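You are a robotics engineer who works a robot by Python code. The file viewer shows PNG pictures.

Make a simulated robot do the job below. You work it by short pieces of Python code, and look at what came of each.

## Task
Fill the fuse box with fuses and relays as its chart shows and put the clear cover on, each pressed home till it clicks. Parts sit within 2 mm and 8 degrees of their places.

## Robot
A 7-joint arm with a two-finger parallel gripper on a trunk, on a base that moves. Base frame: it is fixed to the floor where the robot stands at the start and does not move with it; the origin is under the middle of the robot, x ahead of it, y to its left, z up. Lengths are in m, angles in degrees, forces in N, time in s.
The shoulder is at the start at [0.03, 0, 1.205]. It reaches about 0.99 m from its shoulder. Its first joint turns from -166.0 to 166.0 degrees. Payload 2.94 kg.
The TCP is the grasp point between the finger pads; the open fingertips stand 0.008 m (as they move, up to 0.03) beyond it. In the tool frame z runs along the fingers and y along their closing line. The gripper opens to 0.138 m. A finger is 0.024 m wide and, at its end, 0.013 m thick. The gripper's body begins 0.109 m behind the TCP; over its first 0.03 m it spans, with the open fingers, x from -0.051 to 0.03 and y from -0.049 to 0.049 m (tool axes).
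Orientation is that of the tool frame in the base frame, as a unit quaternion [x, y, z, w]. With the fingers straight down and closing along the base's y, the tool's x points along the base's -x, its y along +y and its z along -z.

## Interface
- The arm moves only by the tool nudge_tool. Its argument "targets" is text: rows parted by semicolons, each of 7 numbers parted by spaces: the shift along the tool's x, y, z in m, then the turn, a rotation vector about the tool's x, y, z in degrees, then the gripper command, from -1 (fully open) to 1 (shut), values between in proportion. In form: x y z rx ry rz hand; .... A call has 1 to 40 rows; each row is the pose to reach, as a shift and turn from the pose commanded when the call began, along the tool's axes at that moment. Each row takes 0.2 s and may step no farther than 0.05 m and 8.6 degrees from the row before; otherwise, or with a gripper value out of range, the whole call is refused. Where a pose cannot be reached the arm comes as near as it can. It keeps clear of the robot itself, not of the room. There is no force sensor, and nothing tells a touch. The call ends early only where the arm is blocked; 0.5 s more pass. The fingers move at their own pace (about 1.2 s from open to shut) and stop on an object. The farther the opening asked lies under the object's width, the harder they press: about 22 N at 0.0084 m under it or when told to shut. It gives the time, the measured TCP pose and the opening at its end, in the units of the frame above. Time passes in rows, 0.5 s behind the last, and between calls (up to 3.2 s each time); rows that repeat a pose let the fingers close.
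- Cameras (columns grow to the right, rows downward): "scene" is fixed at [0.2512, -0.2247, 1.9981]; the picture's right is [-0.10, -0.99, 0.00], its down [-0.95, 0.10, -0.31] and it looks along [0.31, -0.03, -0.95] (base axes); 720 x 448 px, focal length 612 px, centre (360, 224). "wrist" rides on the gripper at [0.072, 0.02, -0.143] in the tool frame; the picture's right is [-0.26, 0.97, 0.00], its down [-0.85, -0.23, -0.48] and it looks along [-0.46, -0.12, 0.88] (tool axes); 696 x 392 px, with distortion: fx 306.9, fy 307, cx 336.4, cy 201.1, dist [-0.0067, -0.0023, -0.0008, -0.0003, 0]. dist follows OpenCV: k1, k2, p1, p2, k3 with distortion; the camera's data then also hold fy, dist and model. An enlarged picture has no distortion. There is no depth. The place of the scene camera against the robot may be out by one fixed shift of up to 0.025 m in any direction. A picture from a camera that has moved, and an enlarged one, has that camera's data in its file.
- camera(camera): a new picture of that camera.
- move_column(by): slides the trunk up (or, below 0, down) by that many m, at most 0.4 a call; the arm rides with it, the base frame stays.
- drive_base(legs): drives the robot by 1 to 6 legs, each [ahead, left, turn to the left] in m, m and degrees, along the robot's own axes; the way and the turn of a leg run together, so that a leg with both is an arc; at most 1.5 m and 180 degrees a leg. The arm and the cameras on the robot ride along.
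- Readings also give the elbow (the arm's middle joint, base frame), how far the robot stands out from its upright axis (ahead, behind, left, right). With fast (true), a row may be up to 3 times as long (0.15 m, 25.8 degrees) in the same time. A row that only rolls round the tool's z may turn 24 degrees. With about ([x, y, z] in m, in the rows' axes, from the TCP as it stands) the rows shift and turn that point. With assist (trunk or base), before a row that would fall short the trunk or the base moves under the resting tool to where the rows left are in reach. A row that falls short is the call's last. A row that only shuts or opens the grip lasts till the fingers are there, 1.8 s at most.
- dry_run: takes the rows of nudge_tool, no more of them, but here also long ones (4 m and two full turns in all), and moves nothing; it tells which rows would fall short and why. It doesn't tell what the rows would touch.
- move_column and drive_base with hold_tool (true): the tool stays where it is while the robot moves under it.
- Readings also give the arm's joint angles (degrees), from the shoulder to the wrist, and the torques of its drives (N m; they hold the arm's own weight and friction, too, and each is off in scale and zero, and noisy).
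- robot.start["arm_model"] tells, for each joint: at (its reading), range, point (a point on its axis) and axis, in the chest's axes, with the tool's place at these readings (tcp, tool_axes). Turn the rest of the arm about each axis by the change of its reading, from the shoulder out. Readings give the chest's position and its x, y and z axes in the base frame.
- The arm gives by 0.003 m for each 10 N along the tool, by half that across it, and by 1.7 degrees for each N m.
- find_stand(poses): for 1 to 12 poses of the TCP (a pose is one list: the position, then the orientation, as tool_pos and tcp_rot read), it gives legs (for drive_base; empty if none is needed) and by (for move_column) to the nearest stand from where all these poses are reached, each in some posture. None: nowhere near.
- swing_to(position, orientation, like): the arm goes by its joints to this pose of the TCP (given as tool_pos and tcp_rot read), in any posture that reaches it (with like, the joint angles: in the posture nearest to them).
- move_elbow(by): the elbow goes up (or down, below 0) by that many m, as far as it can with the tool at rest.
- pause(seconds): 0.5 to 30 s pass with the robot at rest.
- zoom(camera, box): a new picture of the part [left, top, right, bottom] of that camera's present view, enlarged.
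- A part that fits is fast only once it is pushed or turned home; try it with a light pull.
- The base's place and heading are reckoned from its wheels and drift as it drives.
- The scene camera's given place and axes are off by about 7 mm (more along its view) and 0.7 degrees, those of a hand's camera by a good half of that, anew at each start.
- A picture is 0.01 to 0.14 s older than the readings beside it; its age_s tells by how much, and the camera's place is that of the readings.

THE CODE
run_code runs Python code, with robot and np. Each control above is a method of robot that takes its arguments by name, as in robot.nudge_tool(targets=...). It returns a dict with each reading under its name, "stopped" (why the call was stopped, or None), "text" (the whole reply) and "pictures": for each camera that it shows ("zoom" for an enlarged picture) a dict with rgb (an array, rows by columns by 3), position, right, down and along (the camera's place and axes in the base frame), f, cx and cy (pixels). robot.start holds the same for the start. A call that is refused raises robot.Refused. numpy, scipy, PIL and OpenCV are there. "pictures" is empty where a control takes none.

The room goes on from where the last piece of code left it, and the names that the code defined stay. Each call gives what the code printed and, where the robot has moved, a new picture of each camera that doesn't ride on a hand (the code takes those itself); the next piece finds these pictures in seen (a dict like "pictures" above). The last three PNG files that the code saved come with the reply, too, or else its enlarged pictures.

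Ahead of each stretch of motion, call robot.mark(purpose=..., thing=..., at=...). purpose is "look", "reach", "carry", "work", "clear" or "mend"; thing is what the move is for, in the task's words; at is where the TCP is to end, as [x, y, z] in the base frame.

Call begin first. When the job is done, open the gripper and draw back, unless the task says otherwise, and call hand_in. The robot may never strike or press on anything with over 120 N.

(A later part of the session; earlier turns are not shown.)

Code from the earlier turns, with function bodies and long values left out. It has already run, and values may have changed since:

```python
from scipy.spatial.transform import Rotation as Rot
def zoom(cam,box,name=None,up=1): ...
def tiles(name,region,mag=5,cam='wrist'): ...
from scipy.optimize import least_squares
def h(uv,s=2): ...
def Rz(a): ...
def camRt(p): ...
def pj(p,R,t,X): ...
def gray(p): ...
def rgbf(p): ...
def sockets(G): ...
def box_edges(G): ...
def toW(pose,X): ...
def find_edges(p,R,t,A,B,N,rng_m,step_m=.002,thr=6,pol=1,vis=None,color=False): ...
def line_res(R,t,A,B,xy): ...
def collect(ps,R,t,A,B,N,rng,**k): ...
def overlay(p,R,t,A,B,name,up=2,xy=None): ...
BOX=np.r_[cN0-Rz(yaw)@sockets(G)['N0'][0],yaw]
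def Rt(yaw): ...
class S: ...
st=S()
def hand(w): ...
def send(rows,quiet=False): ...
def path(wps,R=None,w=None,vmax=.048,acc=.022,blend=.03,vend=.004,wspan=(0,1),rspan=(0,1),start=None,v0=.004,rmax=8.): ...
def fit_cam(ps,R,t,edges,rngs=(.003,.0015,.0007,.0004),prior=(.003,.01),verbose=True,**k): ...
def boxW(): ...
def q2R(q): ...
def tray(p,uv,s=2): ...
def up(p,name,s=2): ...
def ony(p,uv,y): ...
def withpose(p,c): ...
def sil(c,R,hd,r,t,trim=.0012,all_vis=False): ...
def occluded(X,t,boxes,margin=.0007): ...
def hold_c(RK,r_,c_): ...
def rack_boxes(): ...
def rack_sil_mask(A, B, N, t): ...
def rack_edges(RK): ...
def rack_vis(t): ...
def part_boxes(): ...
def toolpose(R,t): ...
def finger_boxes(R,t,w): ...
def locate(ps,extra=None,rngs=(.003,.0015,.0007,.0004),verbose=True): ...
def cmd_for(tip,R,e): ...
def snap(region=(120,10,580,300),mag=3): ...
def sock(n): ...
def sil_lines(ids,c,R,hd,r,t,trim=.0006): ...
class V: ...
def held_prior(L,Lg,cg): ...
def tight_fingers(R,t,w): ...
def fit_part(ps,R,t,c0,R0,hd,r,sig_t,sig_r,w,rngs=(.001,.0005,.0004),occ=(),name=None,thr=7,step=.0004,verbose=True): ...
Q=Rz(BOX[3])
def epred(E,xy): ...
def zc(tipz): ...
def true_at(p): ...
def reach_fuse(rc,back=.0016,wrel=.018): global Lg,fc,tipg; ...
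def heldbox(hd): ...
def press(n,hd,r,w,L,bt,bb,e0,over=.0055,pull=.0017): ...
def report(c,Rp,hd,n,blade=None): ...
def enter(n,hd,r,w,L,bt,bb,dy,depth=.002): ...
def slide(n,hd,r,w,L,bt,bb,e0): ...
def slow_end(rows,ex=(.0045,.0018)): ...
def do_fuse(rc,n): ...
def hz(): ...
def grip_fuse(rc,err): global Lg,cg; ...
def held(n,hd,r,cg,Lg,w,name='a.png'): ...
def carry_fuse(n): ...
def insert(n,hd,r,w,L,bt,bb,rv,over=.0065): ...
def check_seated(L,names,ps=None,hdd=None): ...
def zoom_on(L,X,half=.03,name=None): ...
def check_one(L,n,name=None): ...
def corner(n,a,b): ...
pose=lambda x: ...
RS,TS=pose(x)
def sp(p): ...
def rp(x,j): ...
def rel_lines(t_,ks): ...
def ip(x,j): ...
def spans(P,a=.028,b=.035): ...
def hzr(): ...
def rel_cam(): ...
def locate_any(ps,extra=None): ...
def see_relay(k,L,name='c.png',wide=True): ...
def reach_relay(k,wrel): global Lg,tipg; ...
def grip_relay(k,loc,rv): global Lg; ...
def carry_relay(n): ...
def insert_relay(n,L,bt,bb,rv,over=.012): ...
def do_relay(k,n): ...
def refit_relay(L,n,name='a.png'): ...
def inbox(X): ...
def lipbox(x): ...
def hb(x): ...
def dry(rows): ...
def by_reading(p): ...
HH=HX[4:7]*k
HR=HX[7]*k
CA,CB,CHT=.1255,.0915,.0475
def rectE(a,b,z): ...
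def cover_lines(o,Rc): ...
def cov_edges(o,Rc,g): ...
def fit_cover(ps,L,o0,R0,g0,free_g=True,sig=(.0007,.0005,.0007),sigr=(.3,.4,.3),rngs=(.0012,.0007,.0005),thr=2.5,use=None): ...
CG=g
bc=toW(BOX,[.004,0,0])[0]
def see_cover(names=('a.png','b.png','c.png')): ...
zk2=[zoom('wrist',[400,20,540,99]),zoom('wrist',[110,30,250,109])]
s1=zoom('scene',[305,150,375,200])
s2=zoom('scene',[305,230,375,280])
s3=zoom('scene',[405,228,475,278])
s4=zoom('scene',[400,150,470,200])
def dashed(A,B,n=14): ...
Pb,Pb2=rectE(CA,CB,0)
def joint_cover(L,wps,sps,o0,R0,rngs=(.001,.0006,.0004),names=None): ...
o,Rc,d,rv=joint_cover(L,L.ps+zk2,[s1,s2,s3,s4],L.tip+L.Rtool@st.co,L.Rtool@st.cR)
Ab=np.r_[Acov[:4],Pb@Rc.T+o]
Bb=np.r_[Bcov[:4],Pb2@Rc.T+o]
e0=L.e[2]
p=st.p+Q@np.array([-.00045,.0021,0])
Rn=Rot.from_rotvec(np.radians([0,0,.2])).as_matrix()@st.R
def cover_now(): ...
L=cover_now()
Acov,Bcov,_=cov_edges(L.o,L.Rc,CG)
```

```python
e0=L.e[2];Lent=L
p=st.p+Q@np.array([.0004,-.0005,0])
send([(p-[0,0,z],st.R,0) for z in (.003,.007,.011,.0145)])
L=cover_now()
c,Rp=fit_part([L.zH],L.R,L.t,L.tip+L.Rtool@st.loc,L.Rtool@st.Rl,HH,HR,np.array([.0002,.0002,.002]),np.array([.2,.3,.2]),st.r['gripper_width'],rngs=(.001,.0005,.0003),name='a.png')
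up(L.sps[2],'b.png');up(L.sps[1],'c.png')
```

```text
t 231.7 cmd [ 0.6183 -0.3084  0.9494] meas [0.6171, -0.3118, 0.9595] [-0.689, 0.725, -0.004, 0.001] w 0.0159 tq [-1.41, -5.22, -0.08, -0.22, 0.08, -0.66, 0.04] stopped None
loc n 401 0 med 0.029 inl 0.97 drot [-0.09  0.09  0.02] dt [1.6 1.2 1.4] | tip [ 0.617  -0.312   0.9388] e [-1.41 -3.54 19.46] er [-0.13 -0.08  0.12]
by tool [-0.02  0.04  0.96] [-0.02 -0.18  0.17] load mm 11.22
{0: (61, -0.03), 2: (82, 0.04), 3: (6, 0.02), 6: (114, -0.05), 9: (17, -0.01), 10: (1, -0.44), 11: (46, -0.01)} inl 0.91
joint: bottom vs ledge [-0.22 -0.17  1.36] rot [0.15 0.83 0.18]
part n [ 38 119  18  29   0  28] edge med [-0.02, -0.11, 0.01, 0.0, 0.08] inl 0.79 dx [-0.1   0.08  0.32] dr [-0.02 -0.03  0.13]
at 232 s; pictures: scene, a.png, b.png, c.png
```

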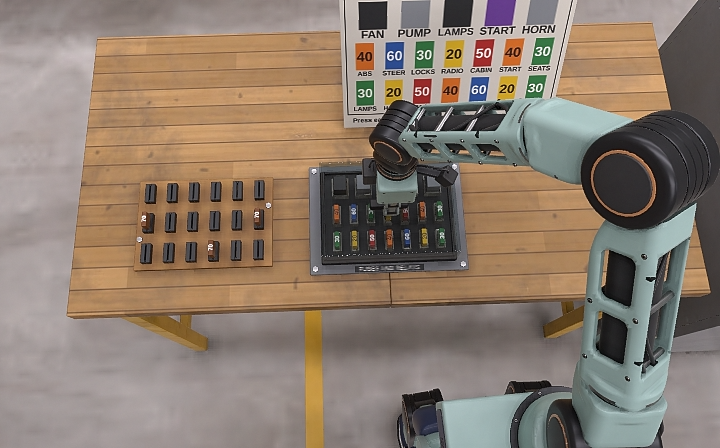

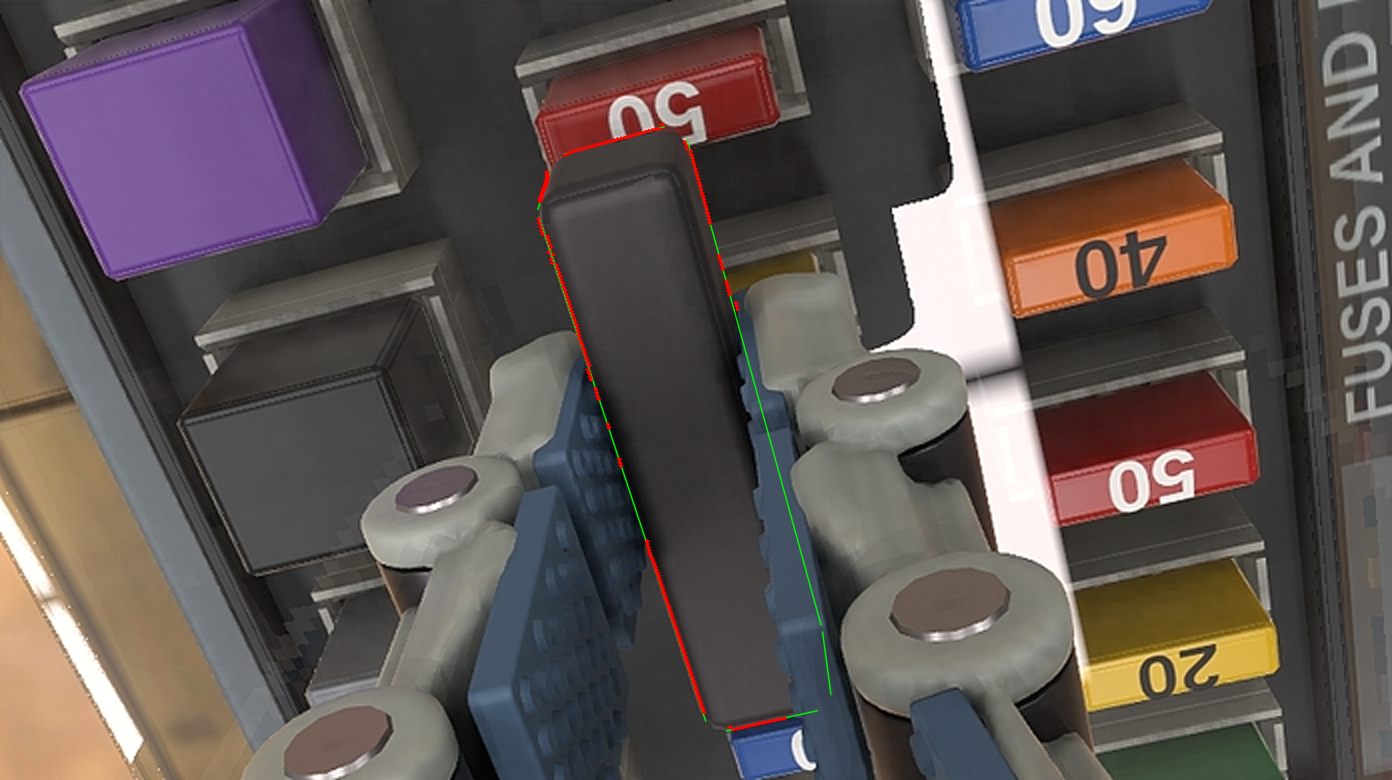

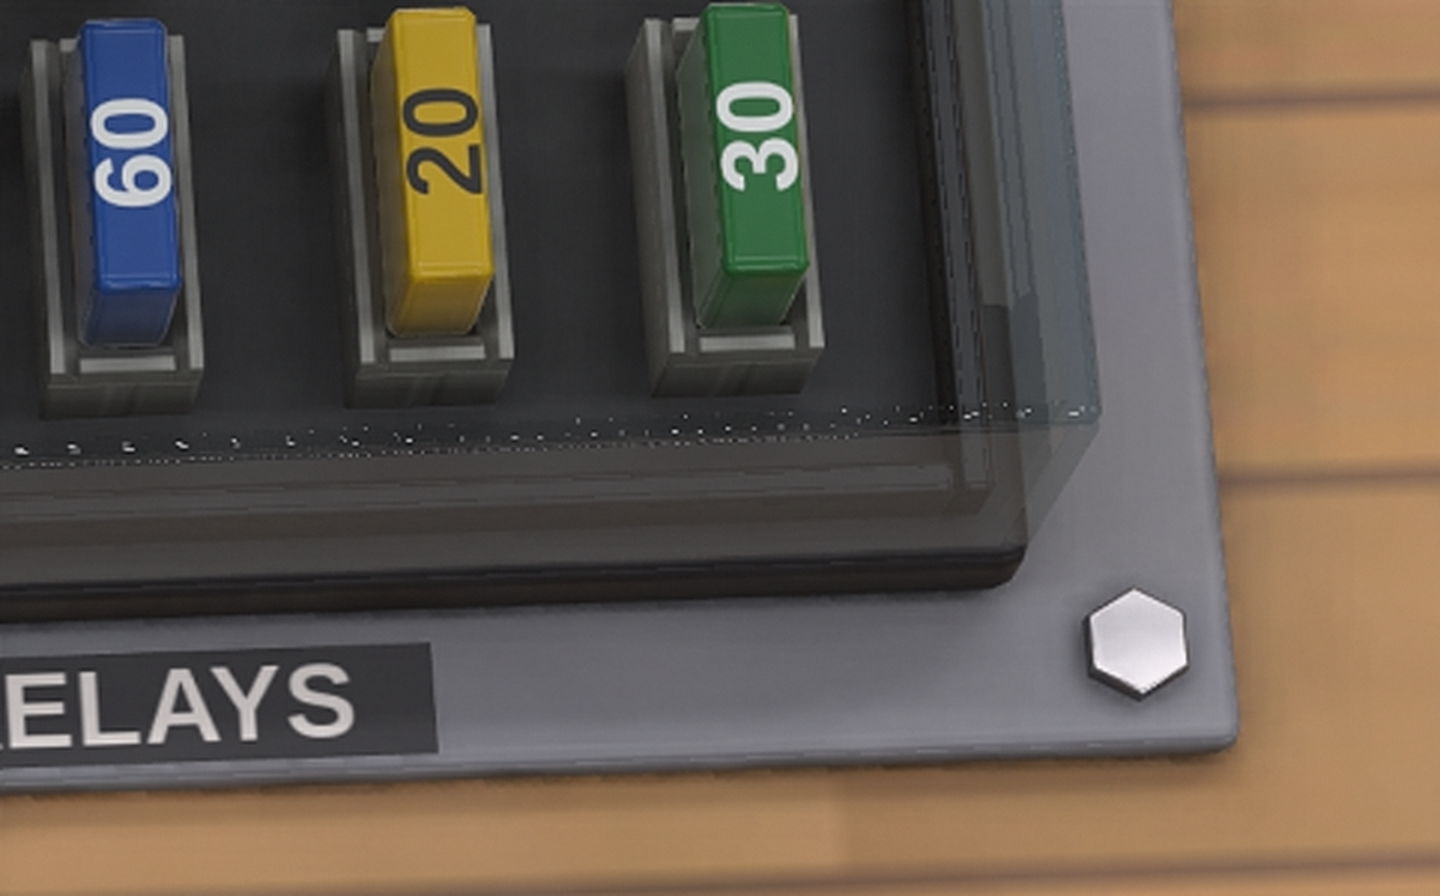

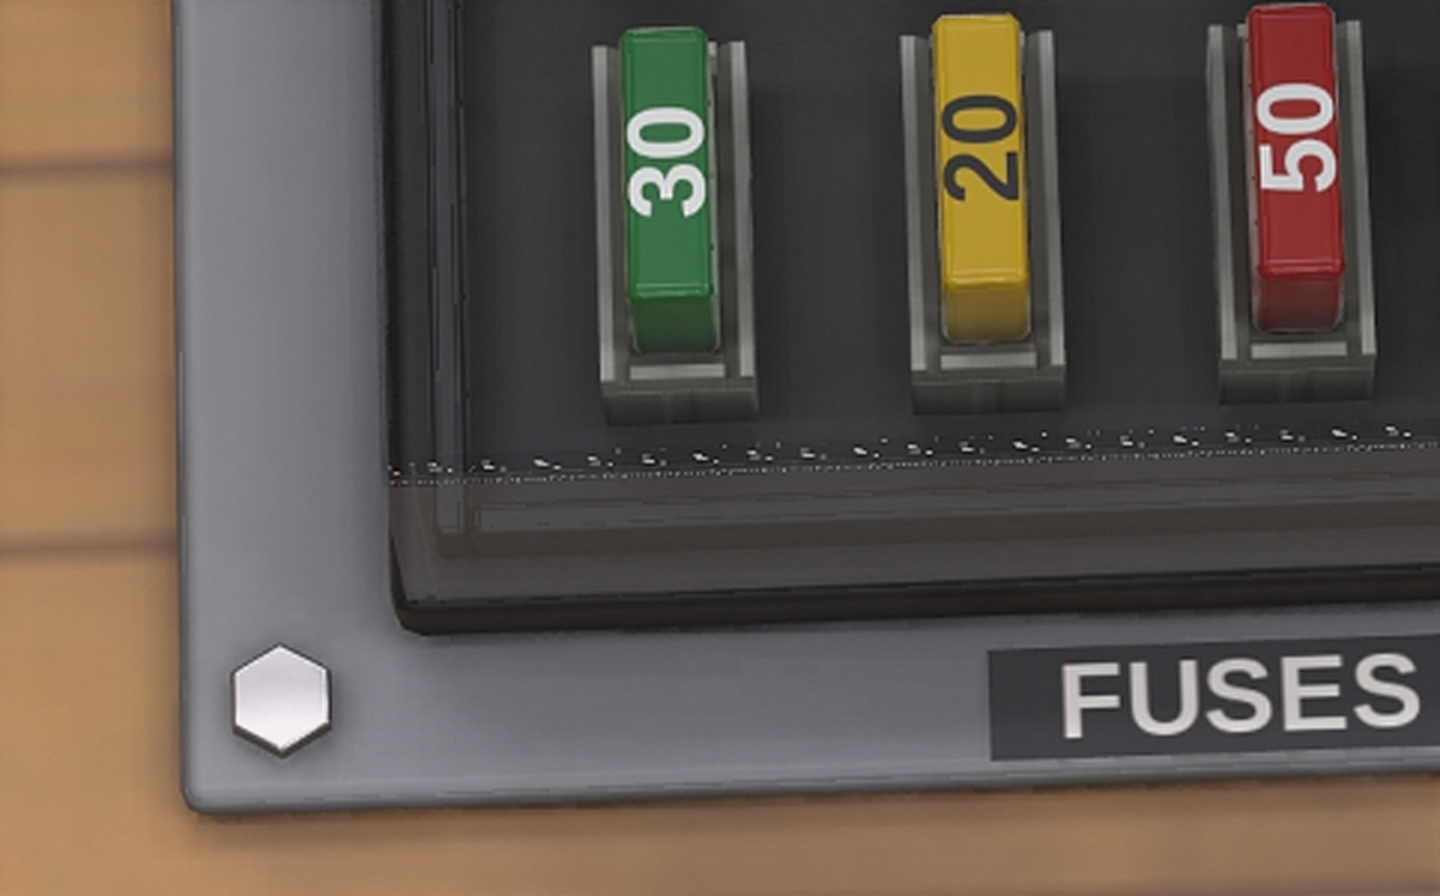

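```python
print(st.p, st.w, e0)
L=cover_now()
print(L.tip, L.e)
zoom('scene',[300,155,475,280],'a.png',2)
```

```text
[ 0.61825267 -0.30837936  0.94935955] 0 0.008233532368713603
loc n 402 0 med 0.029 inl 0.97 drot [-0.1   0.09  0.02] dt [1.6 1.2 1.4] | tip [ 0.617  -0.312   0.9388] e [-1.4  -3.54 19.46] er [-0.12 -0.08  0.12]
by tool [-0.02  0.04  0.96] [-0.01 -0.18  0.17] load mm 11.22
{0: (61, -0.03), 2: (82, 0.03), 3: (6, 0.02), 6: (116, -0.05), 9: (17, -0.0), 10: (1, -0.45), 11: (47, -0.02)} inl 0.92
joint: bottom vs ledge [-0.22 -0.17  1.37] rot [0.15 0.83 0.18]
[ 0.61703592 -0.31196421  0.93881692] [-0.00140492 -0.00353728  0.01945674]
at 232 s; pictures: a.png
```

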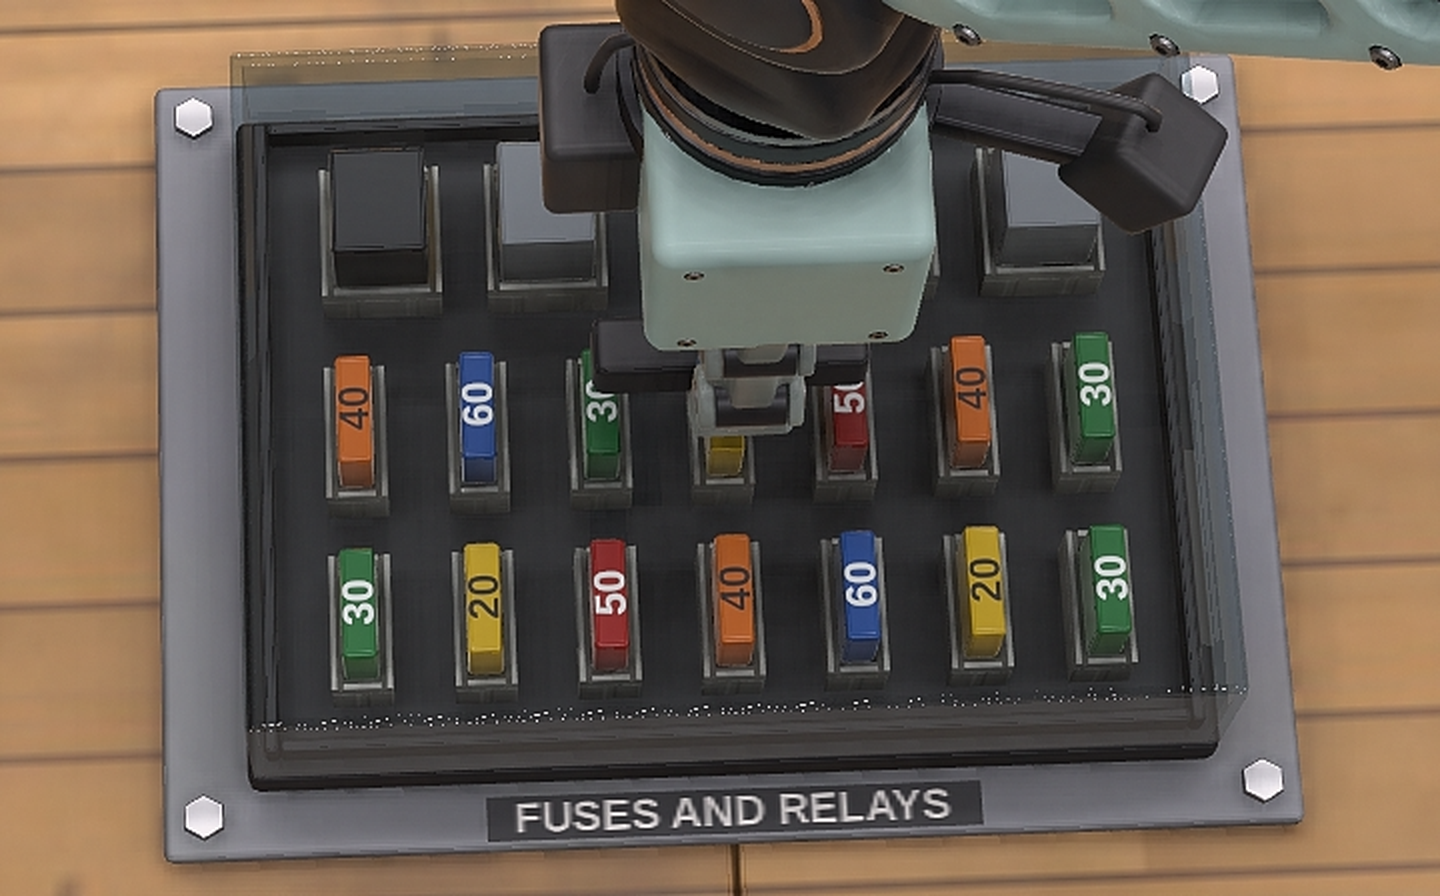

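```python
Lp25=L
tgt=st.p+np.array([0,0,-.0055])
robot.mark(purpose='work',thing='clear cover',at=[0.617,-0.312,0.937])
p0=st.p.copy()
rows=[(p0+(tgt-p0)*s,st.R,0) for s in (.35,.7,1.)]
r=send(rows)
L=cover_now()
print(L.tip, L.e, 'tip change mm',((L.tip-Lp25.tip)*1000).round(2))
print(fit_part([L.zH],L.R,L.t,L.tip+L.Rtool@st.loc,L.Rtool@st.Rl,HH,HR,np.array([.0002,.0002,.002]),np.array([.2,.3,.2]),st.r['gripper_width'],rngs=(.001,.0005,.0003)))
```

```text
t 232.5 cmd [ 0.6183 -0.3084  0.9439] meas [0.6177, -0.3111, 0.9584] [-0.688, 0.726, -0.003, 0.002] w 0.0159 tq [-1.33, -3.01, -1.3, -0.11, -0.25, -1.09, -0.01] stopped None
loc n 418 0 med 0.033 inl 0.97 drot [-0.04 -0.02  0.02] dt [-0.5 -0.  -0.2] | tip [ 0.6173 -0.3117  0.937 ] e [-1.14 -3.23 23.19] er [-0.01 -0.02  0.07]
by tool [ 0.17  0.45 -0.81] [ 0.09 -0.11  0.12] load mm 14.95
{0: (61, -0.07), 2: (82, -0.03), 3: (6, 0.02), 6: (120, -0.01), 9: (17, 0.05), 11: (53, 0.03)} inl 0.86
joint: bottom vs ledge [ 0.53  0.27 -0.02] rot [0.43 0.88 0.24]
[ 0.61730063 -0.3116618   0.93704869] [-0.00114021 -0.00323487  0.02318851] tip change mm [ 0.26  0.3  -1.77]
part n [ 35 126  19  29   0  30] edge med [-0.01, -0.12, 0.02, -0.01, 0.07] inl 0.77 dx [-0.1   0.08  1.11] dr [-0.04 -0.03  0.15]
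(array([ 0.6173723 , -0.30890456,  0.9450176 ]), array([[ 5.36112342e-02, -9.98541121e-01, -6.43941205e-03],
       [ 9.98561612e-01,  5.36053445e-02,  1.08389483e-03],
       [-7.37126652e-04, -6.48825862e-03,  9.99978679e-01]]))
at 233 s; pictures: scene, 1305_zoom.png, 1306_zoom.png, 1307_zoom.png
```

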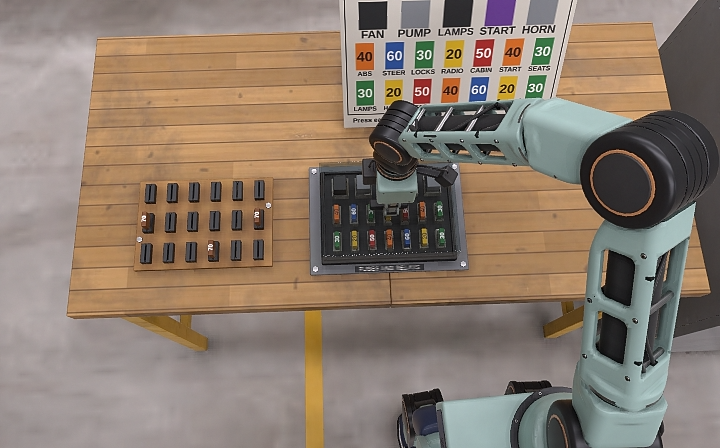

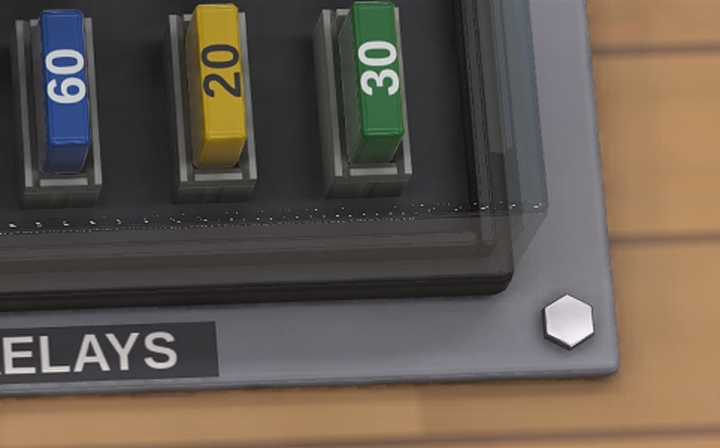

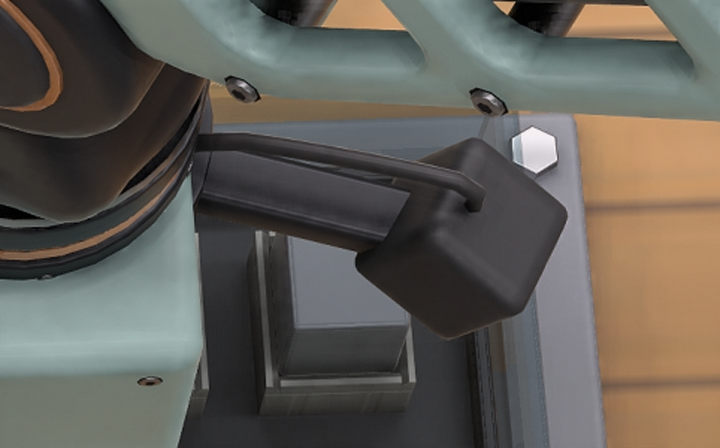

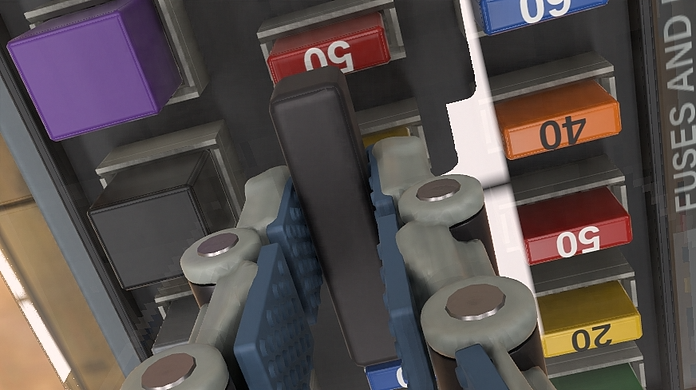

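```python
Lp35=L
zn=st.p[2]+(L.e[2]-e0)
print('neutral',zn)
tgt=np.array([st.p[0],st.p[1],zn+.003])
robot.mark(purpose='work',thing='clear cover',at=[0.617,-0.312,0.938])
p0=st.p.copy()
rows=[(p0+(tgt-p0)*s,st.R,0) for s in (.3,.65,.88,1.)]
r=send(rows)
L=cover_now()
print(L.tip, L.e, 'tip change mm',((L.tip-Lp35.tip)*1000).round(2))
print(fit_part([L.zH],L.R,L.t,L.tip+L.Rtool@st.loc,L.Rtool@st.Rl,HH,HR,np.array([.0002,.0002,.002]),np.array([.2,.3,.2]),st.r['gripper_width'],rngs=(.001,.0005,.0003)))
```

```text
neutral 0.9588145285624128
t 233.5 cmd [ 0.6183 -0.3084  0.9618] meas [0.6178, -0.3111, 0.9584] [-0.689, 0.724, -0.001, 0.0] w 0.0159 tq [0.1, -19.84, 4.17, -7.74, 0.16, 0.47, -0.06] stopped None
loc n 405 0 med 0.030 inl 0.97 drot [0.03 0.   0.01] dt [0.1 1.9 1.7] | tip [ 0.6173 -0.3116  0.9371] e [-1.16 -3.22  5.24] er [-0.02  0.21  0.11]
by tool [-0.05  0.45 -0.8 ] [0.08 0.11 0.16] load mm -3.00
{0: (59, -0.05), 2: (80, -0.02), 3: (6, 0.01), 6: (121, -0.01), 9: (17, 0.04), 11: (53, 0.03)} inl 0.89
joint: bottom vs ledge [ 0.52  0.27 -0.01] rot [0.4  0.93 0.24]
[ 0.61727876 -0.311645    0.93705131] [-0.00116208 -0.00321807  0.00523616] tip change mm [-0.02  0.02  0.  ]
part n [ 39 128  19  29   0  30] edge med [0.0, -0.14, 0.02, -0.01, 0.06] inl 0.67 dx [-0.08  0.1   1.1 ] dr [-0.05 -0.05  0.12]
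(array([ 0.61736298, -0.30887116,  0.94500319]), array([[ 5.33942675e-02, -9.98569844e-01, -2.70515937e-03],
       [ 9.98573262e-01,  5.33921551e-02,  8.47236532e-04],
       [-7.01590564e-04, -2.74653739e-03,  9.99995982e-01]]))
at 234 s; pictures: scene, 1324_zoom.png, 1325_zoom.png, 1326_zoom.png
```

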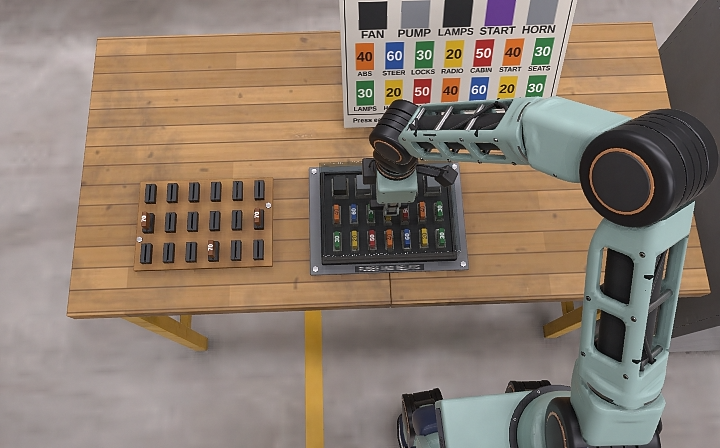

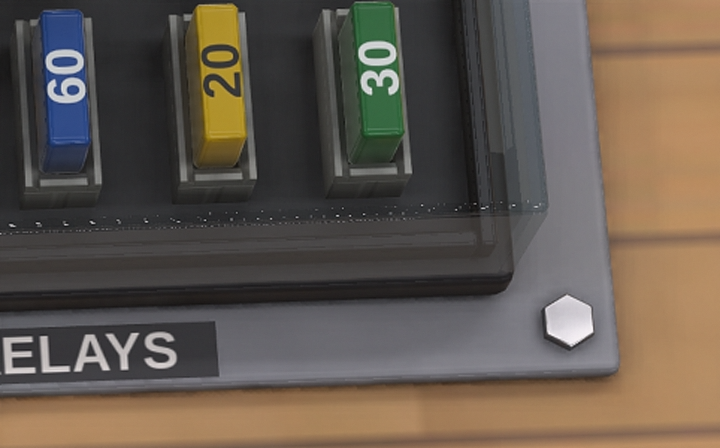

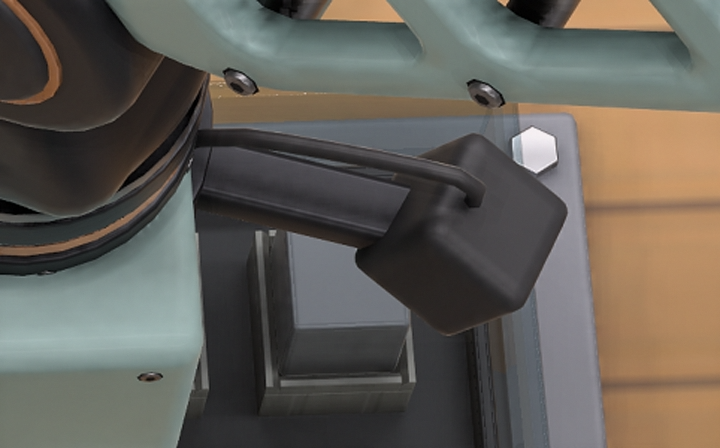

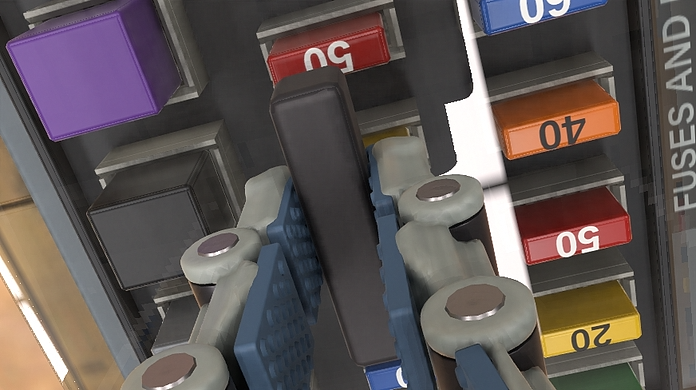

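```python
Lpull=L
for p,R,w,r in st.log[-8:]:
    print(p.round(4),w,r['time_s'],r['tool_pos'],r['gripper_width'],r['joint torques'])
from PIL import Image
def crop(pic,box,up):
    im=Image.fromarray(pic['rgb']).crop(box); return im.resize((im.width*up,im.height*up),Image.BICUBIC)
ims=[crop(Lx.sps[2],(420,130,600,320),4) for Lx in (Lp25,Lpull)]
W=Image.new('RGB',(sum(i.width for i in ims),ims[0].height));x=0
for i in ims: W.paste(i,(x,0));x+=i.width
a=np.asarray(W).astype(float);a=(255*(a/255)**.7).astype(np.uint8)
Image.fromarray(a).save('cmpR.png')
ims=[crop(Lx.sps[1],(120,180,300,370),4) for Lx in (Lp25,Lpull)]
W=Image.new('RGB',(sum(i.width for i in ims),ims[0].height));x=0
for i in ims: W.paste(i,(x,0));x+=i.width
a=np.asarray(W).astype(float);a=(255*(a/255)**.7).astype(np.uint8)
Image.fromarray(a).save('cmpL.png')
r=robot.camera(camera='wrist'); im=Image.fromarray(r['pictures']['wrist']['rgb']); im.resize((im.width*2,im.height*2),Image.BICUBIC).save('w.png')
```

```text
[ 0.675 -0.3    1.065] 0.034 216.8 [0.6748, -0.302, 1.0644] 0.0332 [-0.64, -15.22, 0.35, -7.18, 0.13, 0.07, 0.07]
[ 0.7664 -0.7844  0.9395] 0.034 222.4 [0.7676, -0.787, 0.94] 0.0332 [-0.51, -22.74, 0.96, -7.31, 0.11, 0.0, 0.05]
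[ 0.7651 -0.7832  0.9395] 0 223.7 [0.7653, -0.7859, 0.9395] 0.0159 [-0.4, -24.78, 1.14, -8.43, 0.16, 0.05, 0.03]
[ 0.6182 -0.31    0.9759] 0.0 229.6 [0.6172, -0.3137, 0.9765] 0.0159 [-0.32, -16.61, 3.15, -6.23, 0.13, 0.02, 0.05]
[ 0.6179 -0.3079  0.9639] 0 230.8 [0.6165, -0.3097, 0.9624] 0.0159 [-0.55, -15.92, 3.38, -5.39, 0.29, 0.44, -0.12]
[ 0.6183 -0.3084  0.9494] 0 231.7 [0.6171, -0.3118, 0.9595] 0.0159 [-1.41, -5.22, -0.08, -0.22, 0.08, -0.66, 0.04]
[ 0.6183 -0.3084  0.9439] 0 232.5 [0.6177, -0.3111, 0.9584] 0.0159 [-1.33, -3.01, -1.3, -0.11, -0.25, -1.09, -0.01]
[ 0.6183 -0.3084  0.9618] 0 233.5 [0.6178, -0.3111, 0.9584] 0.0159 [0.1, -19.84, 4.17, -7.74, 0.16, 0.47, -0.06]
at 234 s; pictures: cmpR.png, cmpL.png, w.png
```

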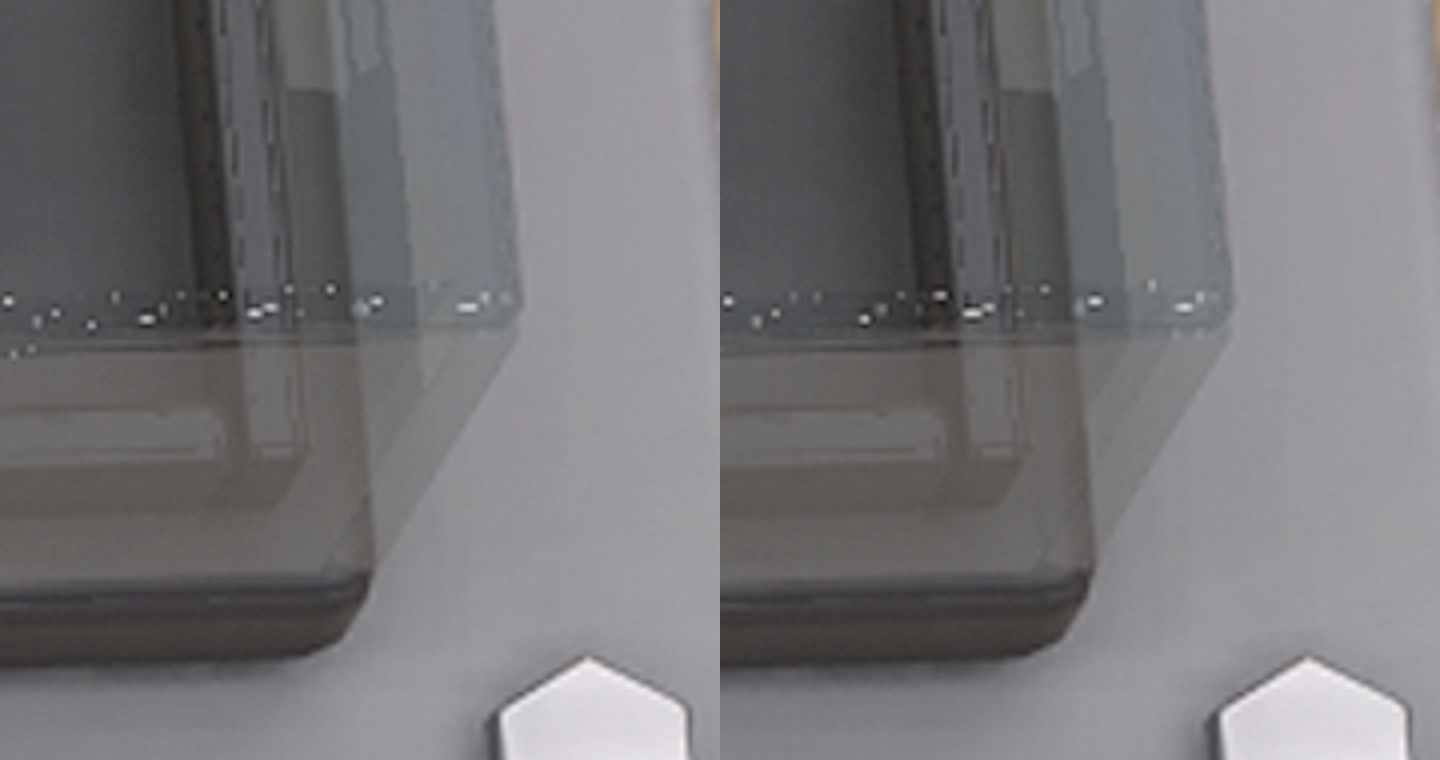

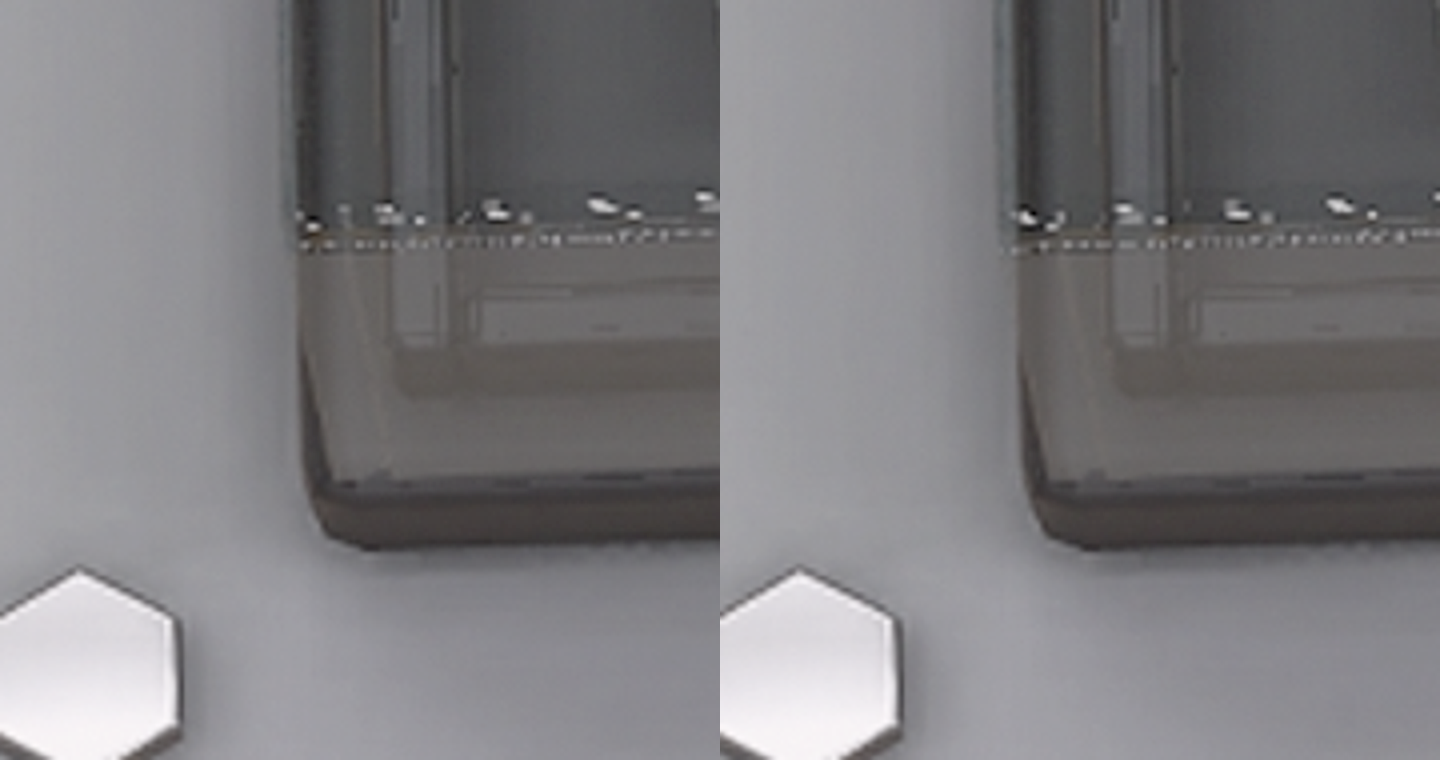

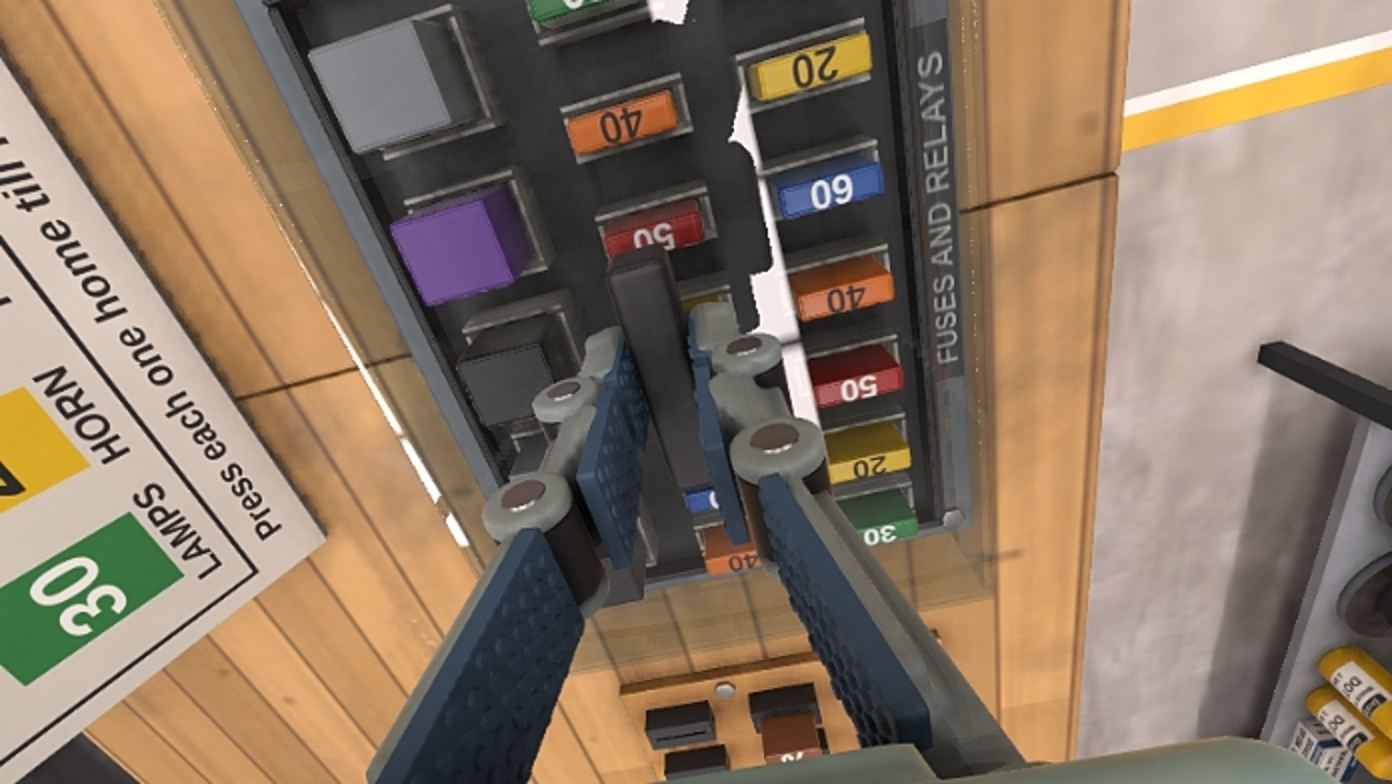

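```python
end=np.array([0.56,-0.50,1.11])
p0=st.p.copy()
start=(p0,st.R,0.036)
rows=[(p0,st.R,0.036)]+path([p0+[0,0,.11],end],st.R,0.138,blend=.07,wspan=(.15,.8),start=start)
print(len(rows)); 
for p,R,w in rows: print(p.round(4),round(w,3))
print(dry(rows))
```

```text
11
[ 0.6183 -0.3084  0.9618] 0.036
[ 0.6183 -0.3084  0.9755] 0.036
[ 0.6182 -0.3085  1.0082] 0.037
[ 0.6162 -0.3153  1.0411] 0.055
[ 0.611  -0.3323  1.0654] 0.072
[ 0.6027 -0.3594  1.081 ] 0.089
[ 0.591  -0.3981  1.0897] 0.111
[ 0.5785 -0.4393  1.0979] 0.135
[ 0.5689 -0.4707  1.1042] 0.138
[ 0.5628 -0.4909  1.1082] 0.138
[ 0.56 -0.5   1.11] 0.138
every row is in reach
at 234 s; pictures: scene
```

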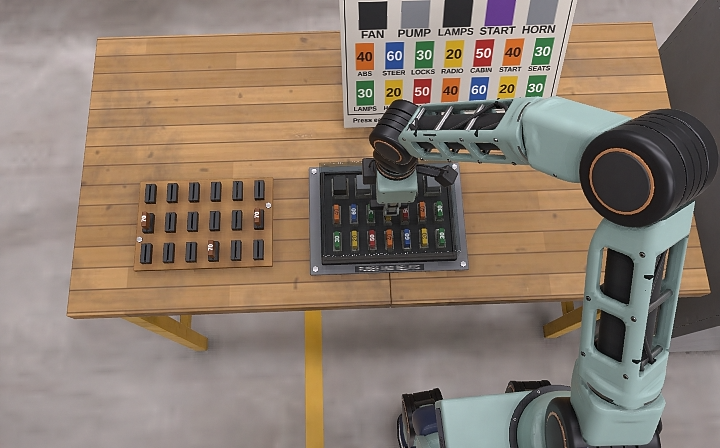

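```python
robot.mark(purpose='clear',thing='clear cover',at=true_at(end))
r=send(rows)
zoom('scene',[300,155,475,280],'a.png',2)
zoom('scene',[320,0,600,135],'b.png',2)
sps2=[zoom('scene',b) for b in ([305,230,375,280],[405,228,475,278])]
ims=[crop(Lpull.sps[2],(420,130,600,320),4),crop(sps2[1],(420,130,600,320),4)]
W=Image.new('RGB',(sum(i.width for i in ims),ims[0].height));x=0
for i in ims: W.paste(i,(x,0));x+=i.width
a=np.asarray(W).astype(float);a=(255*(a/255)**.7).astype(np.uint8)
Image.fromarray(a).save('cmpR.png')
```

```text
t 236.6 cmd [ 0.56 -0.5   1.11] meas [0.5607, -0.5034, 1.1084] [-0.689, 0.724, -0.001, 0.002] w 0.1375 tq [-1.08, -6.66, 0.01, -7.16, -0.01, 0.0, 0.1] stopped None
at 237 s; pictures: scene, a.png, b.png, cmpR.png
```

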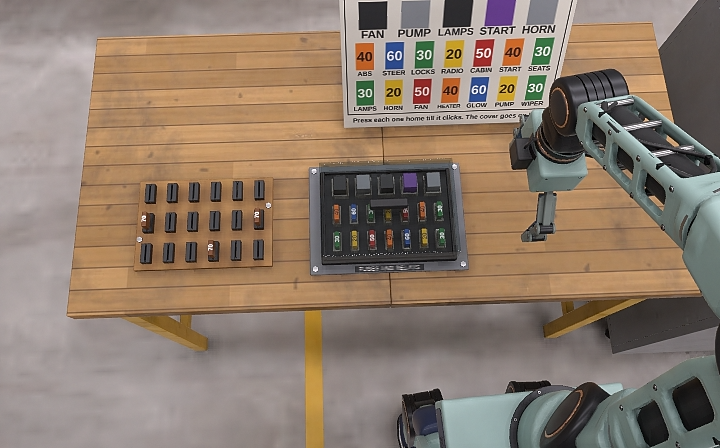

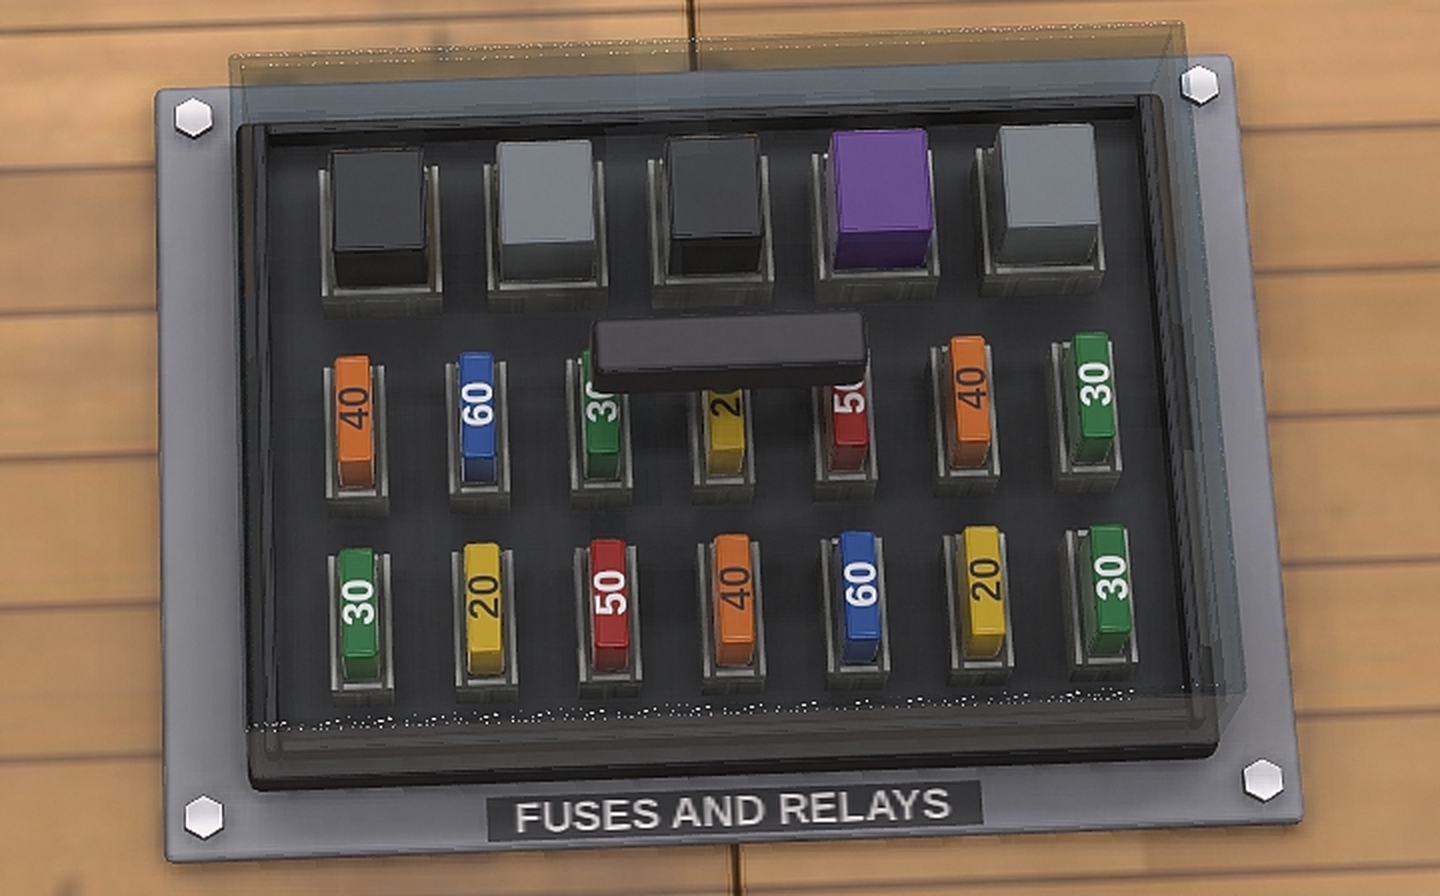

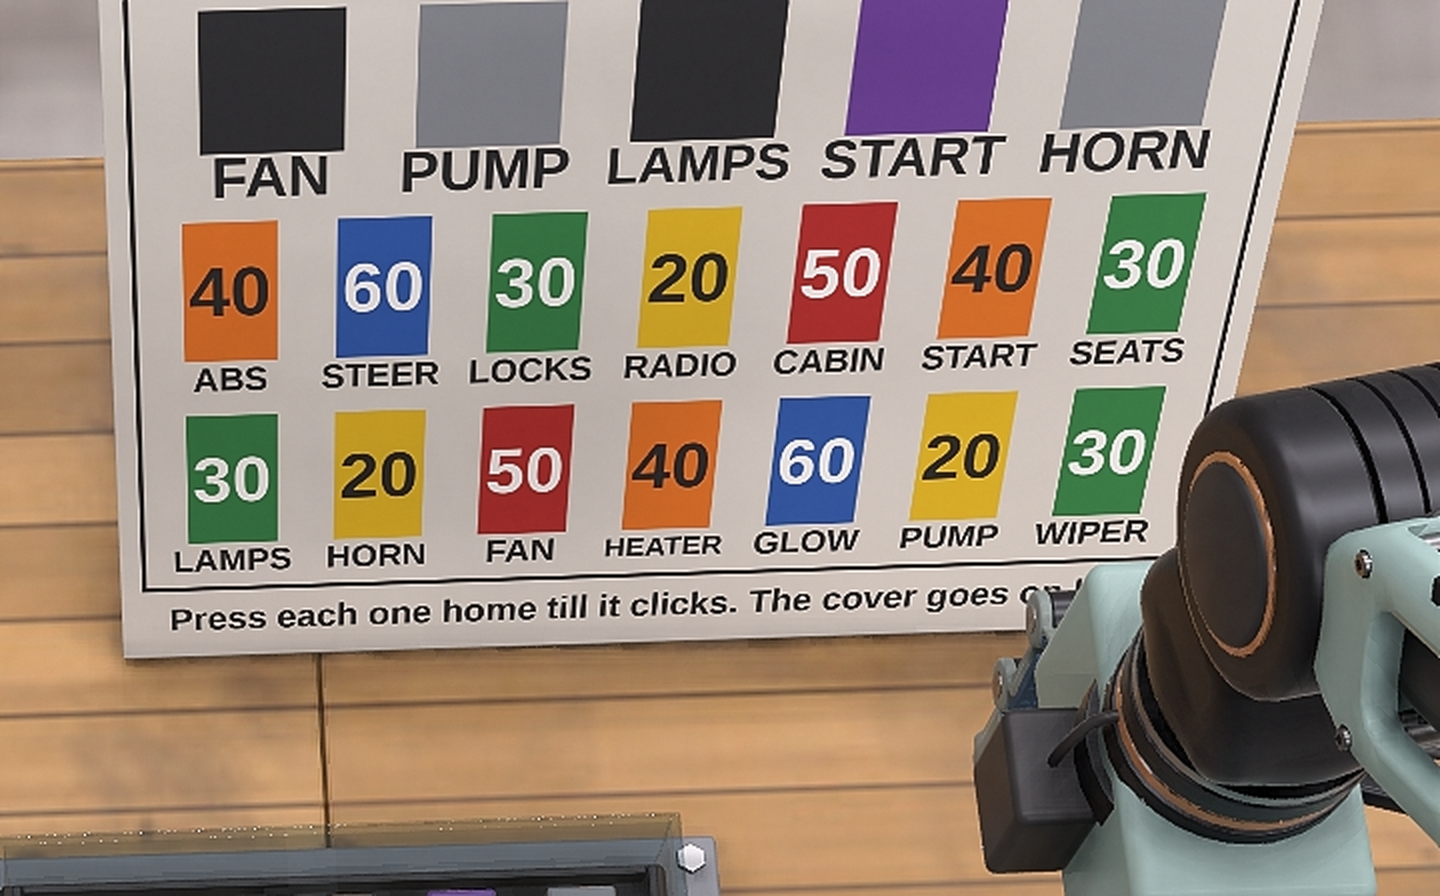

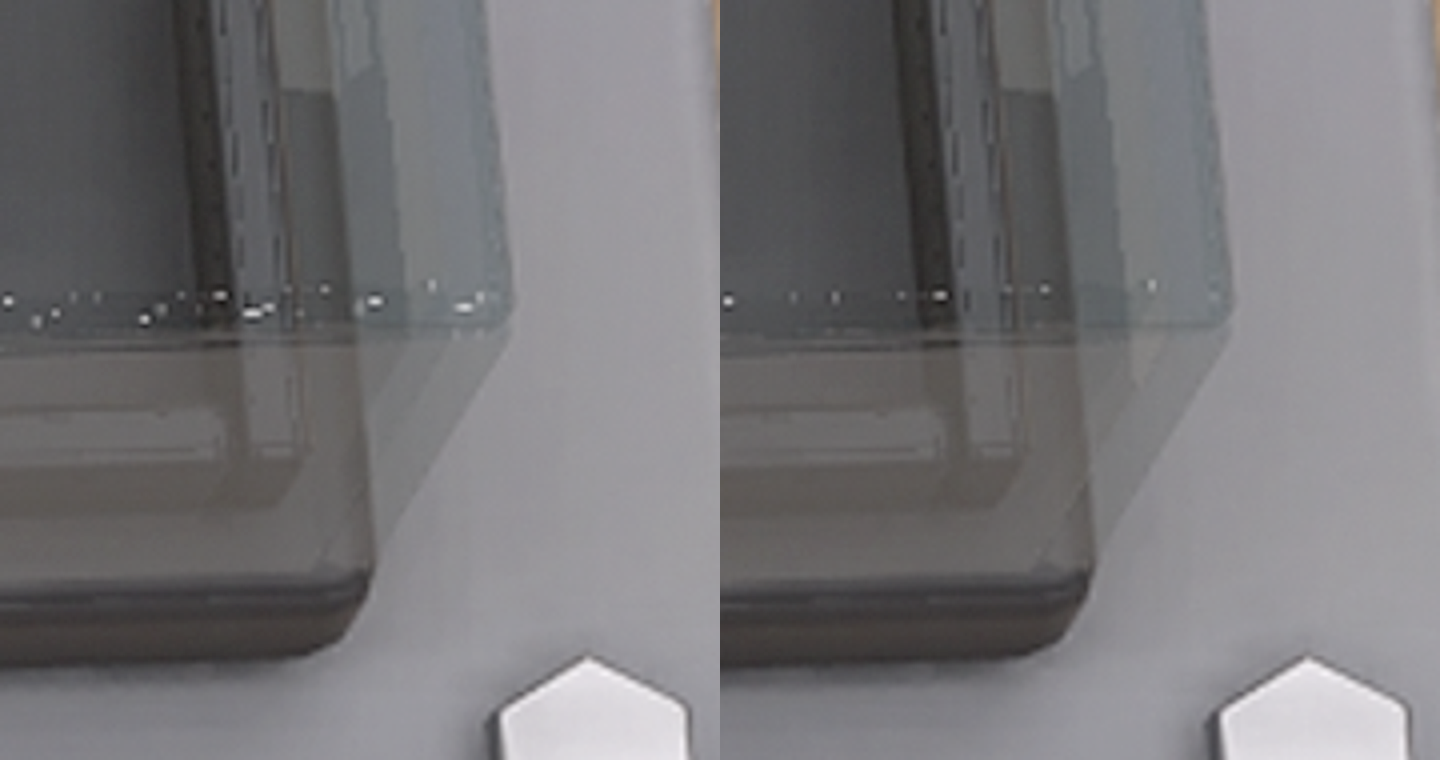

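Request:
hand_in()

```text
Handed in.
```

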